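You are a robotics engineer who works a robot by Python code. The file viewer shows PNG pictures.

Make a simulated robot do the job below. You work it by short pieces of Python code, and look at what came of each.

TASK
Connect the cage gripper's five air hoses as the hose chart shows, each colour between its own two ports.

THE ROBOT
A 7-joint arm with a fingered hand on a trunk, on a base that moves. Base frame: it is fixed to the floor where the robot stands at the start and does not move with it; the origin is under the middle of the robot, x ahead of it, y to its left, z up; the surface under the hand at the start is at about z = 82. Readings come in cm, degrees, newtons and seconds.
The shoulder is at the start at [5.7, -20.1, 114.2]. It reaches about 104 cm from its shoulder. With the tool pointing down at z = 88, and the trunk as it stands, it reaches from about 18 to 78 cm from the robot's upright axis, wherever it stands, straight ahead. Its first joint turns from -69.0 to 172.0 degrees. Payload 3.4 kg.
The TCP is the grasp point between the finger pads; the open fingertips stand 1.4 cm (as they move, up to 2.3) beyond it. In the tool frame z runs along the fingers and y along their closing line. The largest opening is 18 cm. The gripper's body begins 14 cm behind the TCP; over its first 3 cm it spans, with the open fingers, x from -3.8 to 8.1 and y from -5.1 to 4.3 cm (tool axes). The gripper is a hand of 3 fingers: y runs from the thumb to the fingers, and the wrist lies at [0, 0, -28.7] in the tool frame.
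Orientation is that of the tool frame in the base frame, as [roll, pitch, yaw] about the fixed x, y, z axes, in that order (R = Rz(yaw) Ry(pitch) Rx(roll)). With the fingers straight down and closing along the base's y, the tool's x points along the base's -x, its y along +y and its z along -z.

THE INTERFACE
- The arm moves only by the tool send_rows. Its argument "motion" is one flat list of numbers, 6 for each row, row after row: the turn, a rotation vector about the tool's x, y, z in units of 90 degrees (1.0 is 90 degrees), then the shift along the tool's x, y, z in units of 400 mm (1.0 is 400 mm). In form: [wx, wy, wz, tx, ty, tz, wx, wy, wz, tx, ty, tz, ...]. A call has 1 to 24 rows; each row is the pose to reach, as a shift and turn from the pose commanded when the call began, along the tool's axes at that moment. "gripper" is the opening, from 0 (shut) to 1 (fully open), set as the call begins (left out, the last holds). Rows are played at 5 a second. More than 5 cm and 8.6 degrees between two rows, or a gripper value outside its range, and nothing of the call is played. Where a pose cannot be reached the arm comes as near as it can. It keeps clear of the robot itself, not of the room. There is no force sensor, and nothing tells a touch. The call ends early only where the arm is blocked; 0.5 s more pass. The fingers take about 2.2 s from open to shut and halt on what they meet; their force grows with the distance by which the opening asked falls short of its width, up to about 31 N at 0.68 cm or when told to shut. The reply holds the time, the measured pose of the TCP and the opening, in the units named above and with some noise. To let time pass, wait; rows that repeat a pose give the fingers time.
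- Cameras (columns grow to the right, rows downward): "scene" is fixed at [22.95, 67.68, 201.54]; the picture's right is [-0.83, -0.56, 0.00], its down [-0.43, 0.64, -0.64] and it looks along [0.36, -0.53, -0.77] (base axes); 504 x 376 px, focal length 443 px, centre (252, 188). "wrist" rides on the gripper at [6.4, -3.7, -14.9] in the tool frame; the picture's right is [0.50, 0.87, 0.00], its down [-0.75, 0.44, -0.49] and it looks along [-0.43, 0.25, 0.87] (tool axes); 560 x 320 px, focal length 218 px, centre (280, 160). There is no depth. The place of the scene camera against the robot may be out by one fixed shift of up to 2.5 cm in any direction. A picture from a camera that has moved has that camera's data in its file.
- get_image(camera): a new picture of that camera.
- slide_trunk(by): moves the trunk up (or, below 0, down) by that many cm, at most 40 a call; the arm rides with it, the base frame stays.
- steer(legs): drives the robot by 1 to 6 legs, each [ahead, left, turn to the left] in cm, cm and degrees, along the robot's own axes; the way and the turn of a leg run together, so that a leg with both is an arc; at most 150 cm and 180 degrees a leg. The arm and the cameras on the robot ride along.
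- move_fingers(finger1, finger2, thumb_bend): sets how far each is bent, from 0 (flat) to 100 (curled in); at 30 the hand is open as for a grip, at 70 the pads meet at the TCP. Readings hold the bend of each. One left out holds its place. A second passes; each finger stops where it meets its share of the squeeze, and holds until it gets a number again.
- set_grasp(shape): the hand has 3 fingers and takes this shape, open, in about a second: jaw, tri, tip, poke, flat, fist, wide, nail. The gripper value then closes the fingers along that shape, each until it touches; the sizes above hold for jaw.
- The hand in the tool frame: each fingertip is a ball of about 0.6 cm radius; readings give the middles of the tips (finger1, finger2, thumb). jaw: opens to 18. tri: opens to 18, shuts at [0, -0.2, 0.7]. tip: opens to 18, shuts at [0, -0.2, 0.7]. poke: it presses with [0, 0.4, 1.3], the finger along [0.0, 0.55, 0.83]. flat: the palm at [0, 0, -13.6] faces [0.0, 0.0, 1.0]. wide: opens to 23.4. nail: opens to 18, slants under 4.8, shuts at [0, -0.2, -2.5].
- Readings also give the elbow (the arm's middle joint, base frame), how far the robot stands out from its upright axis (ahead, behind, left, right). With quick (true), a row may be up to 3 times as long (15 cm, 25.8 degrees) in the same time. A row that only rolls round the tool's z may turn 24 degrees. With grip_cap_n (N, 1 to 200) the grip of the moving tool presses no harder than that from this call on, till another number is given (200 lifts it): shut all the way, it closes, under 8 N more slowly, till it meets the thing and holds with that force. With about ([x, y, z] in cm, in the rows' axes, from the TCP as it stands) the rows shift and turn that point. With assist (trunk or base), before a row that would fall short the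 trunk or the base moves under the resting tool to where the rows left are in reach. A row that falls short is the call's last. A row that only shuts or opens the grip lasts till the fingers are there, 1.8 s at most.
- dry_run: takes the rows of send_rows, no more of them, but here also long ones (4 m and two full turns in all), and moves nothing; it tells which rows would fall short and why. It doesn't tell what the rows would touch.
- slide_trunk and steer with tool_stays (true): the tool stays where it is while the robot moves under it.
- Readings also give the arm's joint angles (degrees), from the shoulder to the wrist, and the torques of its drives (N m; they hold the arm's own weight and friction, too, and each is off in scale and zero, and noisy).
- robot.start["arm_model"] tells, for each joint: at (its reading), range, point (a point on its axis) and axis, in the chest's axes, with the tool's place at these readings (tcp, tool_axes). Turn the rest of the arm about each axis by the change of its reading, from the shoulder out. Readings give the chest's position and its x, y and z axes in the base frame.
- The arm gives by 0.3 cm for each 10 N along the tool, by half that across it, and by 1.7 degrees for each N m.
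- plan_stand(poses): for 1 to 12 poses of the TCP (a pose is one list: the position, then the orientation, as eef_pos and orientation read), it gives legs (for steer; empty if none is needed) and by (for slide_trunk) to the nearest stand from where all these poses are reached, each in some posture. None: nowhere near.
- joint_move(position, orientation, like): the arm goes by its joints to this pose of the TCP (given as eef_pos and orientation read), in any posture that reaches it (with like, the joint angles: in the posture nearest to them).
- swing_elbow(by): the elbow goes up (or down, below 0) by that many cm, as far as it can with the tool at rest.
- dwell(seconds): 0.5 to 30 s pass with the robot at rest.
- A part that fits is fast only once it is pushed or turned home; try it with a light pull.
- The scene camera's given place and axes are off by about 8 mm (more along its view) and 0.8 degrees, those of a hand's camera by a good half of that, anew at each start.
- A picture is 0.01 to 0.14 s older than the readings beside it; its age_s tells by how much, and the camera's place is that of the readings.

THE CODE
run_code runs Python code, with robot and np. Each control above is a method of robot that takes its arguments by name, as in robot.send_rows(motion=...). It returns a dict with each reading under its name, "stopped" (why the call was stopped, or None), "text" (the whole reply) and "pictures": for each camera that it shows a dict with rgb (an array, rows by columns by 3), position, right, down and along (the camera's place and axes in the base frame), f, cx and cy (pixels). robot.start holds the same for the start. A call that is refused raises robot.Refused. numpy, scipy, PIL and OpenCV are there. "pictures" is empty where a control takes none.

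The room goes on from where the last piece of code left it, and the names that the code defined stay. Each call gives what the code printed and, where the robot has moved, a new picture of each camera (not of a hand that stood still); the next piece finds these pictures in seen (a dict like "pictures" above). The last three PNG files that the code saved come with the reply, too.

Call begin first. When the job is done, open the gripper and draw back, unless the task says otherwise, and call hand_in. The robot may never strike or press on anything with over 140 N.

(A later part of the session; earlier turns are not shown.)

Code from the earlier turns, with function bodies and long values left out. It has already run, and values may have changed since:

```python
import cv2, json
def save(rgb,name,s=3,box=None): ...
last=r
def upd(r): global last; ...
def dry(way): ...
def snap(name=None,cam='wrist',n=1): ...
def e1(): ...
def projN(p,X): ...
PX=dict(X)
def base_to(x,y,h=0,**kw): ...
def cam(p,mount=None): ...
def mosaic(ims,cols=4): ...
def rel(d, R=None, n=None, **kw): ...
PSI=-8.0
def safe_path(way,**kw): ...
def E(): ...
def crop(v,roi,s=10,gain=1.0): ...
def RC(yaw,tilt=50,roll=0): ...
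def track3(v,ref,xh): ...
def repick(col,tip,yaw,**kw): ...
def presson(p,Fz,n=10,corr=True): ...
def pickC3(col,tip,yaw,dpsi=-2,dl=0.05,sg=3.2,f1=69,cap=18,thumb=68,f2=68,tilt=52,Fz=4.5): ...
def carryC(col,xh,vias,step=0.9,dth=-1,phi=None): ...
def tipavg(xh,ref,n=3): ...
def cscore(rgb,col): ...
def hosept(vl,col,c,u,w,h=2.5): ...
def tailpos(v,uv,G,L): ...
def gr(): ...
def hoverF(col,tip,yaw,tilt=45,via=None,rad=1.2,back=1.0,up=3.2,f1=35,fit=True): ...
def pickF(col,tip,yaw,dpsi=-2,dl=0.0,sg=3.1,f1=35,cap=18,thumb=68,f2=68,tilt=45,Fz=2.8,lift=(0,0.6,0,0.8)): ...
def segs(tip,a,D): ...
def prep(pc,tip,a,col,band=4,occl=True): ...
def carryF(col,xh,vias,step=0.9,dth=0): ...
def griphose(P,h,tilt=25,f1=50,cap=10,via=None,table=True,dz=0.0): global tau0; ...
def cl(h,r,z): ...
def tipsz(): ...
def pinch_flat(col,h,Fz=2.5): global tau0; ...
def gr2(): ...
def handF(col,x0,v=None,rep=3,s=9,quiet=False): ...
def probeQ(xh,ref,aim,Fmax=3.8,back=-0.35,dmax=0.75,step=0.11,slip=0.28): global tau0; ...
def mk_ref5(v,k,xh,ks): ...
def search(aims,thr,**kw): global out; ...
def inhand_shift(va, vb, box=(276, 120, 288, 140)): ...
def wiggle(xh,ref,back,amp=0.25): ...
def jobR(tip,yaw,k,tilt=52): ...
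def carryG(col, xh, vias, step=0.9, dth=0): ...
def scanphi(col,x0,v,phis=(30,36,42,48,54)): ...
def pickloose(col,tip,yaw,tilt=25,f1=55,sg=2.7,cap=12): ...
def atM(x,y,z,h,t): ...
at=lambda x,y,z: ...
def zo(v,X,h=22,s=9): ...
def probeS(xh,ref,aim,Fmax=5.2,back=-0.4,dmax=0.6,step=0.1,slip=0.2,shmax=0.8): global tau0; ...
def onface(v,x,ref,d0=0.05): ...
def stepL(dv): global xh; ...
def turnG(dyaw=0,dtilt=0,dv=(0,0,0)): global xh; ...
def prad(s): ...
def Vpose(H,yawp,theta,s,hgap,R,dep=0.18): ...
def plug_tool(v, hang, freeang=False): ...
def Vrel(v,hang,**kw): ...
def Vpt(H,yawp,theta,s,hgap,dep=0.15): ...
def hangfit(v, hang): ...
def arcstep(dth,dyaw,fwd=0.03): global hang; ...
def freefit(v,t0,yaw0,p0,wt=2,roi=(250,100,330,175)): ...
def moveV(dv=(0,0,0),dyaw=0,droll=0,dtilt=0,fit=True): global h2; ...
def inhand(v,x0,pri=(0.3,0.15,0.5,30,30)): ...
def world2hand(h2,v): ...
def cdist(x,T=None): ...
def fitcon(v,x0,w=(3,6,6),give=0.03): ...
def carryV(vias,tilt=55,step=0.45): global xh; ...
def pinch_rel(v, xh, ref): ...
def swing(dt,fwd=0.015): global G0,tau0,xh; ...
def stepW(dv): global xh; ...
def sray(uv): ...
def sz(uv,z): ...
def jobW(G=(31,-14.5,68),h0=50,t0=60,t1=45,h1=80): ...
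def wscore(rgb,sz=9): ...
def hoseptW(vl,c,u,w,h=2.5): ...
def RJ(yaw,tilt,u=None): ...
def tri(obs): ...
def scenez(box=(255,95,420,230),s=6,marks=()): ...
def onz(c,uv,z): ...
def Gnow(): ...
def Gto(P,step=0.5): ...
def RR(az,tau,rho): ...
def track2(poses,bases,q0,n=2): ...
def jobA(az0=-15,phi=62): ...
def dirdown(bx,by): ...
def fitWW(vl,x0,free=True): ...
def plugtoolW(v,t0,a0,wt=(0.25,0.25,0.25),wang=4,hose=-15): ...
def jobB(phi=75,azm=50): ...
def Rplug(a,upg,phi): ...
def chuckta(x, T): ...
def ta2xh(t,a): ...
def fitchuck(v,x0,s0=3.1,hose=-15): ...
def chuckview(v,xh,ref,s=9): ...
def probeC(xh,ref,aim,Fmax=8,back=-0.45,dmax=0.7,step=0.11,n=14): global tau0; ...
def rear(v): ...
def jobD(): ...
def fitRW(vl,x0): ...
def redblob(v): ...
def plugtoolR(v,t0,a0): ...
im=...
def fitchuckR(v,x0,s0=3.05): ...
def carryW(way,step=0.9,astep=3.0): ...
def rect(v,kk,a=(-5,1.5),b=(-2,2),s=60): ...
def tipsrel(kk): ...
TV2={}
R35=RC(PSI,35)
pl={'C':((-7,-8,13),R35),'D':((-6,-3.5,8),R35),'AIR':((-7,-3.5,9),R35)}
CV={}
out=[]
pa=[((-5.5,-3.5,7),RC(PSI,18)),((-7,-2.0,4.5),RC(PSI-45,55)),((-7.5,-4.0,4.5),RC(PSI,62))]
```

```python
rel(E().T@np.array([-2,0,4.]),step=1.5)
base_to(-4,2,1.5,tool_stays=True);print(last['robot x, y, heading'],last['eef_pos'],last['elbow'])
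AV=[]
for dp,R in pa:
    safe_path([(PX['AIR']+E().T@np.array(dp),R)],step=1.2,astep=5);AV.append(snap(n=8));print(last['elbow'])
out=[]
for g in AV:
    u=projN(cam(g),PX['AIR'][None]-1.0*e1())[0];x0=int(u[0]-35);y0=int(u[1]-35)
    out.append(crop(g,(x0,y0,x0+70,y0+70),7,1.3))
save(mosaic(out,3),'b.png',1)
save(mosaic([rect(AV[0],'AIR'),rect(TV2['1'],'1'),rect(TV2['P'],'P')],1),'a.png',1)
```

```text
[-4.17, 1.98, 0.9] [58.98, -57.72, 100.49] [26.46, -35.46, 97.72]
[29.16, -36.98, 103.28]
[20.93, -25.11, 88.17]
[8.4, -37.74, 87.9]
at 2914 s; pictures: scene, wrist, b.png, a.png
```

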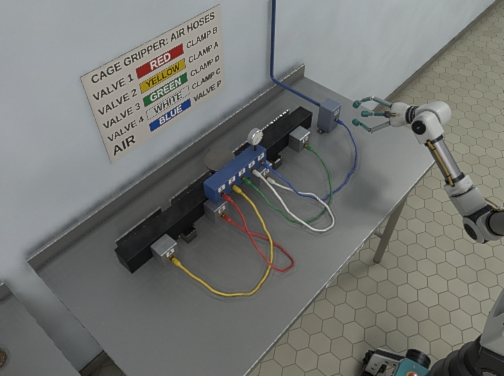

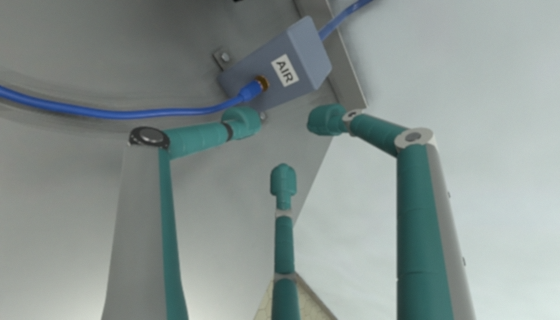

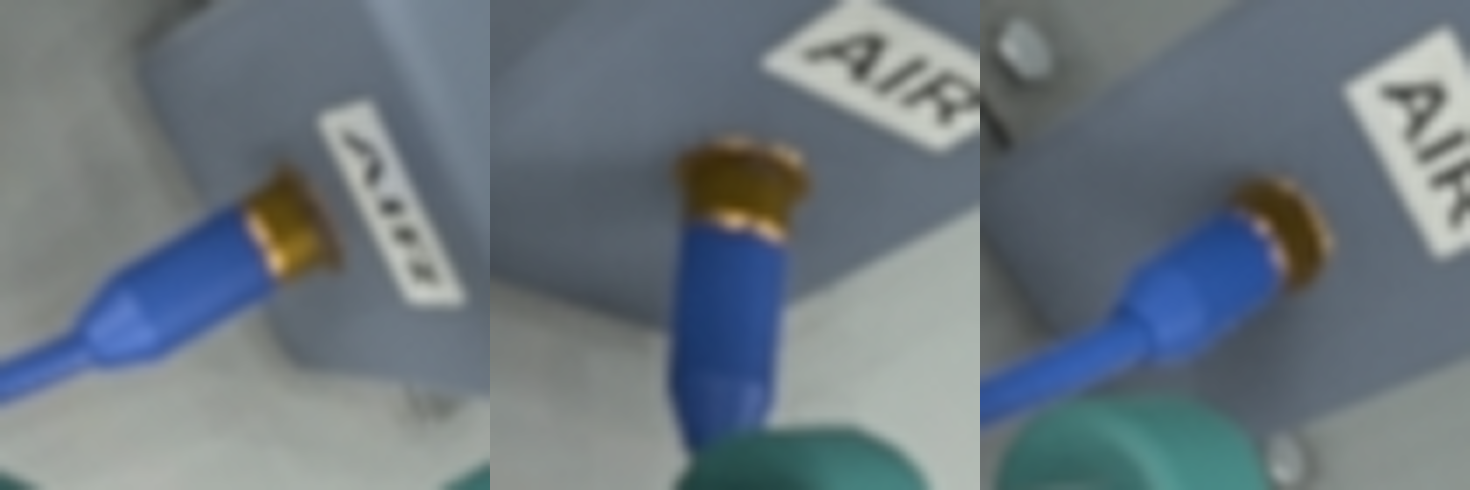

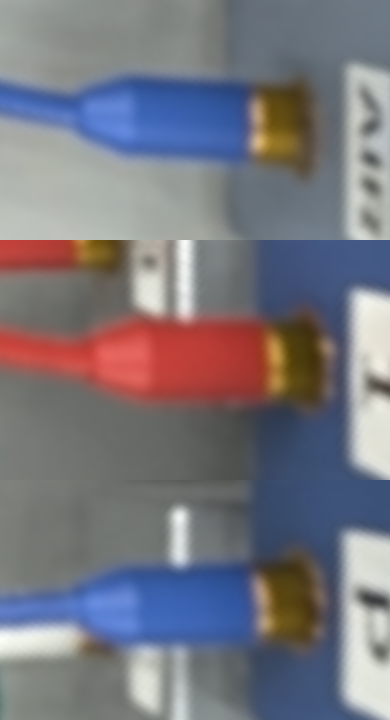

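```python
safe_path([(PX['AIR']+E().T@np.array([-11,-3,14]),RC(PSI,45)),(np.array([58,-25,110.]),RC(PSI,40)),(np.array([58,0,110.]),RC(PSI,35))],step=2.5,astep=5)
print(last['elbow'],last['joint angles'])
base_to(-3,30,0.9,tool_stays=True);print(last['robot x, y, heading'],last['eef_pos'],last['elbow'])
pb={'B':((-7,3.0,14),RC(PSI,28)),'A':((-6,-3.5,8),RC(PSI,25))}
for kk in pb: print(kk,dry([(PX[kk]+E().T@np.array(pb[kk][0]),pb[kk][1])]))
```

```text
[35.86, -32.42, 122.78] [97.7, 27.3, -77.7, 120.6, 64.3, -106.2, 155.1]
[-3.44, 29.28, 1.3] [57.63, -0.79, 109.95] [19.18, -24.16, 120.64]
B every row is in reach
fingertips at the last pose, as now bent (base frame): [[73.6, 8.0, 102.1], [69.6, 6.3, 100.2], [70.2, 11.0, 100.2]]
A every row is in reach
fingertips at the last pose, as now bent (base frame): [[76.5, 22.0, 96.0], [72.4, 20.2, 94.2], [73.1, 24.9, 94.2]]
at 2927 s; pictures: scene, wrist
```

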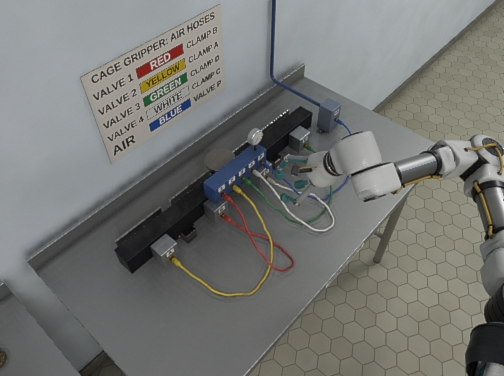

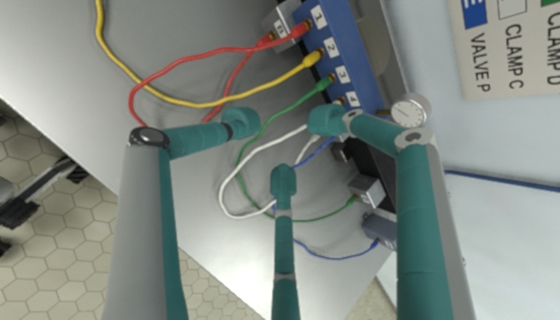

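```python
pb={'B':((-6,-2.5,14),RC(PSI,25)),'A':((-6,-3.5,8),RC(PSI,25))}
safe_path([(PX['B']+E().T@np.array(pb['B'][0]),pb['B'][1])],step=1.5,astep=5);CV['B']=snap(n=8)
safe_path([(PX['A']+E().T@np.array([-7,-6,14]),pb['A'][1]),(PX['A']+E().T@np.array(pb['A'][0]),pb['A'][1])],step=1.5,astep=5);CV['A']=snap(n=8)
out=[]
for kk in pb:
    u=projN(cam(CV[kk]),PX[kk][None]-1.0*e1())[0];x0=int(u[0]-35);y0=int(u[1]-35)
    out.append(crop(CV[kk],(x0,y0,x0+70,y0+70),7,1.3))
save(mosaic(out,2),'b.png',1)
save(mosaic([rect(CV[kk],kk) for kk in 'BA']+[rect(TV2['1'],'1')],1),'a.png',1)
```

```text
at 2934 s; pictures: scene, wrist, b.png, a.png
```

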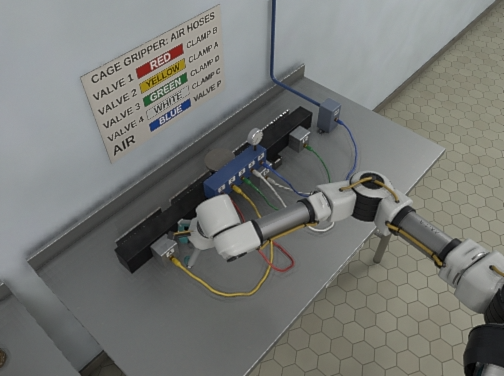

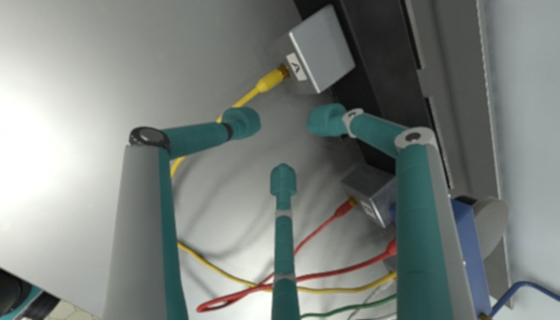

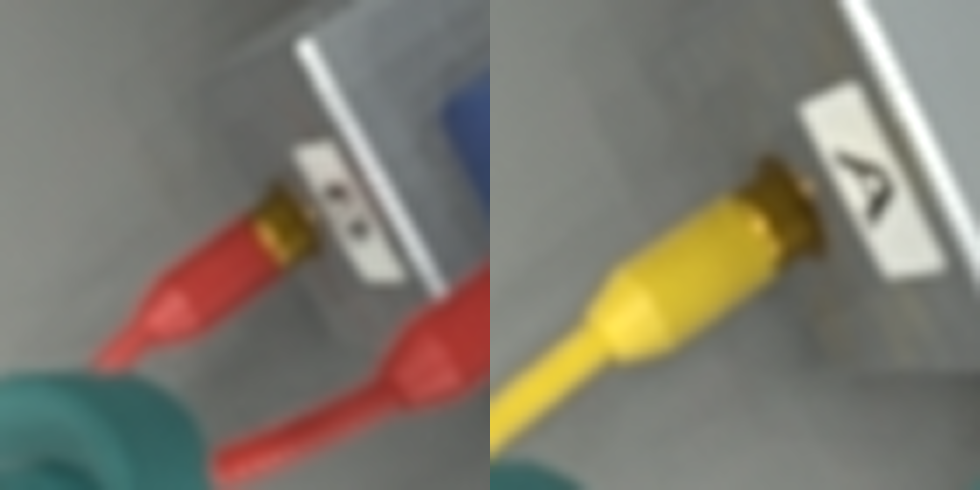

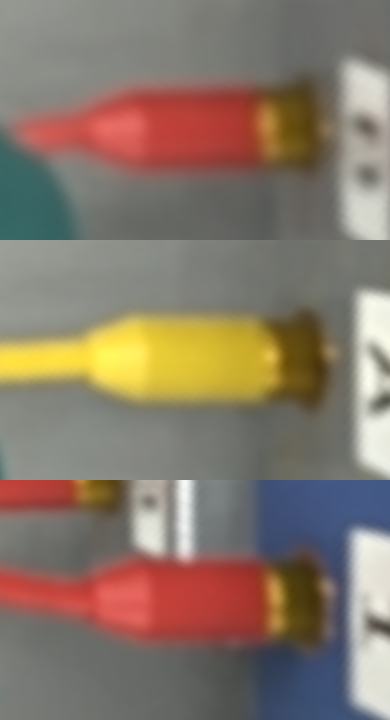

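```python
safe_path([(PX['A']+E().T@np.array([-10,-3.5,20]),RC(PSI,30)),(np.array([48,15,116.]),RC(PSI,45)),(np.array([42,12,118.]),RC(PSI,50))],step=2.5,astep=5)
upd(robot.send_rows(motion=[0]*12,gripper=1.0,grip_cap_n=200));upd(robot.dwell(seconds=8))
print(last['eef_pos'],last['grip_width'],last['elbow'])
acc=[]
for i in range(6):
    r=robot.get_image(camera='scene');acc.append(r['pictures']['scene']['rgb'].astype(float))
im=np.mean(acc,0)
save(cv2.resize(np.clip(im[0:320,70:390]*1.25,0,255).astype(np.uint8),None,fx=3.5,fy=3.5,interpolation=cv2.INTER_CUBIC),'a.png',1)
```

```text
would fall short: row 3, 4 (row 3: joint 4, 6 at its end (1 is at the shoulder); short by 2.9 cm and 2.0 degrees; another posture of the arm reaches the last pose; with assist the robot looks for a place from which the rows are in reach)
fingertips at the last pose, as now bent (base frame): [[44.3, 11.6, 119.6], [41.3, 9.7, 116.3], [42.0, 14.4, 116.4]]
Traceback (most recent call last):
  File "code453", line 1, in <module>
    safe_path([(PX['A']+E().T@np.array([-10,-3.5,20]),RC(PSI,30)),(np.array([48,15,116.]),RC(PSI,45)),(np.array([42,12,118.]),RC(PSI,50))],step=2.5,astep=5)
    ~~~~~~~~~^^^^^^^^^^^^^^^^^^^^^^^^^^^^^^^^^^^^^^^^^^^^^^^^^^^^^^^^^^^^^^^^^^^^^^^^^^^^^^^^^^^^^^^^^^^^^^^^^^^^^^^^^^^^^^^^^^^^^^^^^^^^^^^^^^^^^^^^^^^^^^^
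  File "code34", line 4, in safe_path
    if not t.startswith('every'): print(t); raise RuntimeError('not in reach')
                                            ^^^^^^^^^^^^^^^^^^^^^^^^^^^^^^^^^^
RuntimeError: not in reach
at 2934 s; pictures: scene, wrist
```

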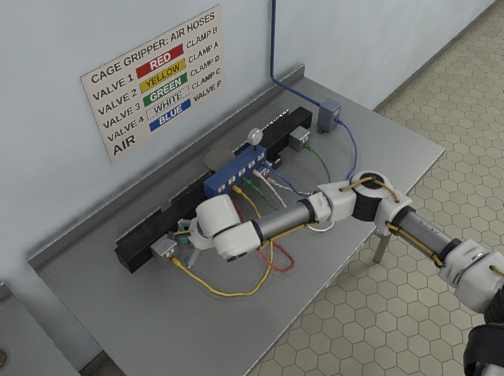

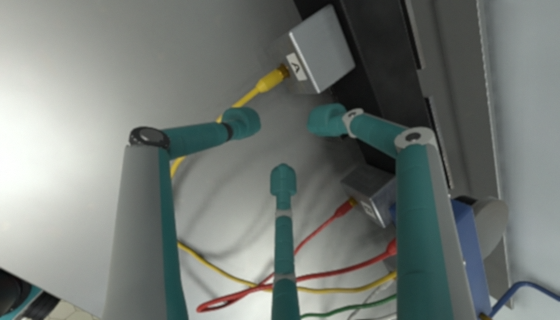

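```python
safe_path([(PX['A']+E().T@np.array([-10,-3.5,20]),RC(PSI,30)),(np.array([58,15,113.]),RC(PSI,35))],step=2.5,astep=5)
base_to(-22,30,1.3)
upd(robot.send_rows(motion=[0]*12,gripper=1.0,grip_cap_n=200));upd(robot.dwell(seconds=8))
print(last['eef_pos'],last['grip_width'],last['elbow'],last['robot x, y, heading'])
acc=[]
for i in range(6):
    r=robot.get_image(camera='scene');acc.append(r['pictures']['scene']['rgb'].astype(float))
im=np.mean(acc,0)
save(cv2.resize(np.clip(im[0:320,70:390]*1.25,0,255).astype(np.uint8),None,fx=3.5,fy=3.5,interpolation=cv2.INTER_CUBIC),'a.png',1)
s0=robot.start['pictures']['scene']['rgb']
save(cv2.resize(np.hstack([np.clip(s0,0,255).astype(np.uint8),np.clip(im,0,255).astype(np.uint8)]),None,fx=1.6,fy=1.6,interpolation=cv2.INTER_CUBIC),'b.png',1)
```

```text
[39.82, 15.75, 113.0] 18.01 [12.66, -13.86, 122.95] [-21.44, 29.8, 1.1]
at 2949 s; pictures: scene, wrist, a.png, b.png
```

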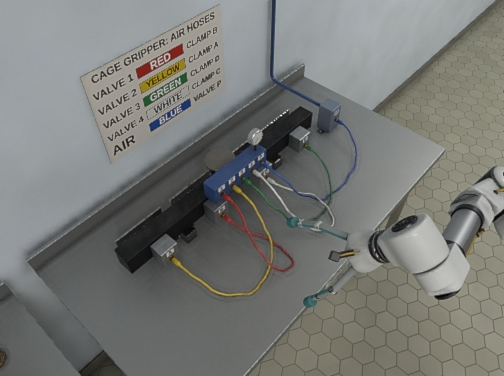

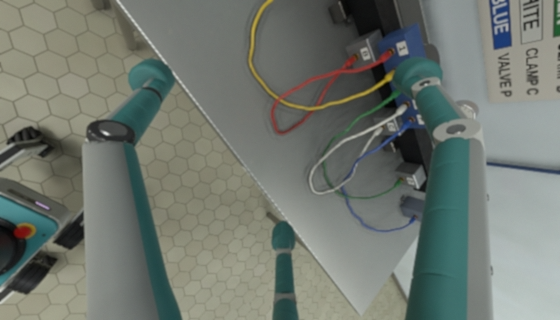

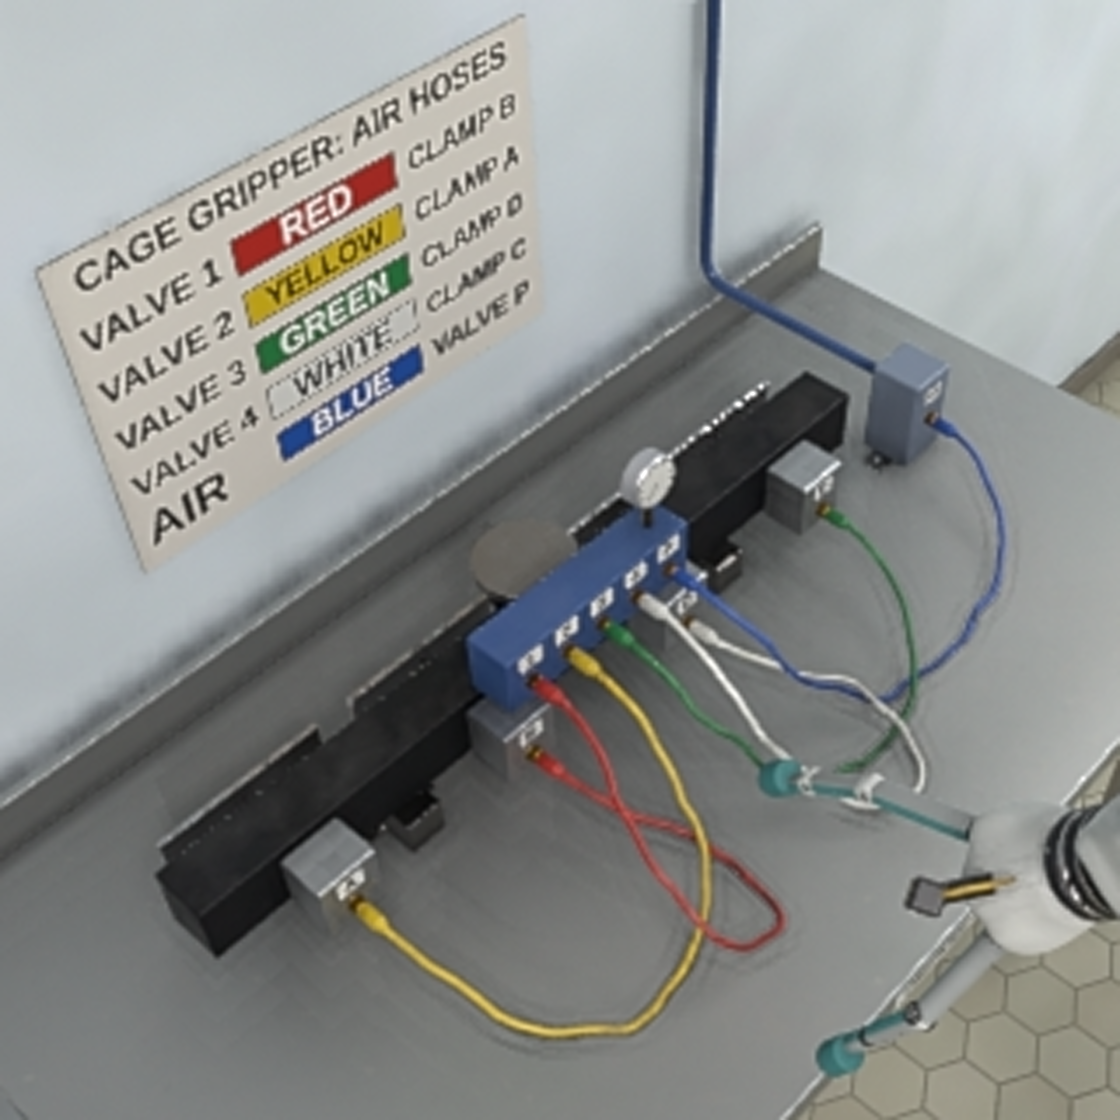

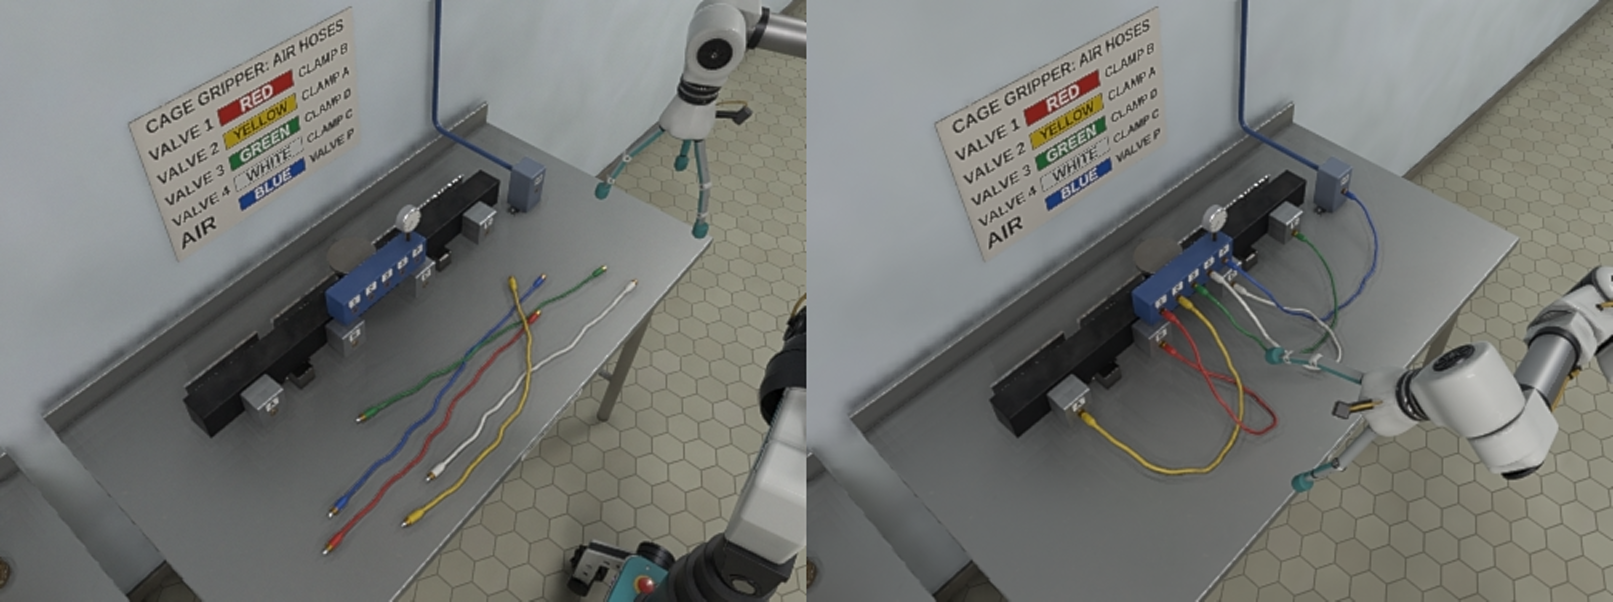

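Request:
hand_in()

```text
Handed in.
```

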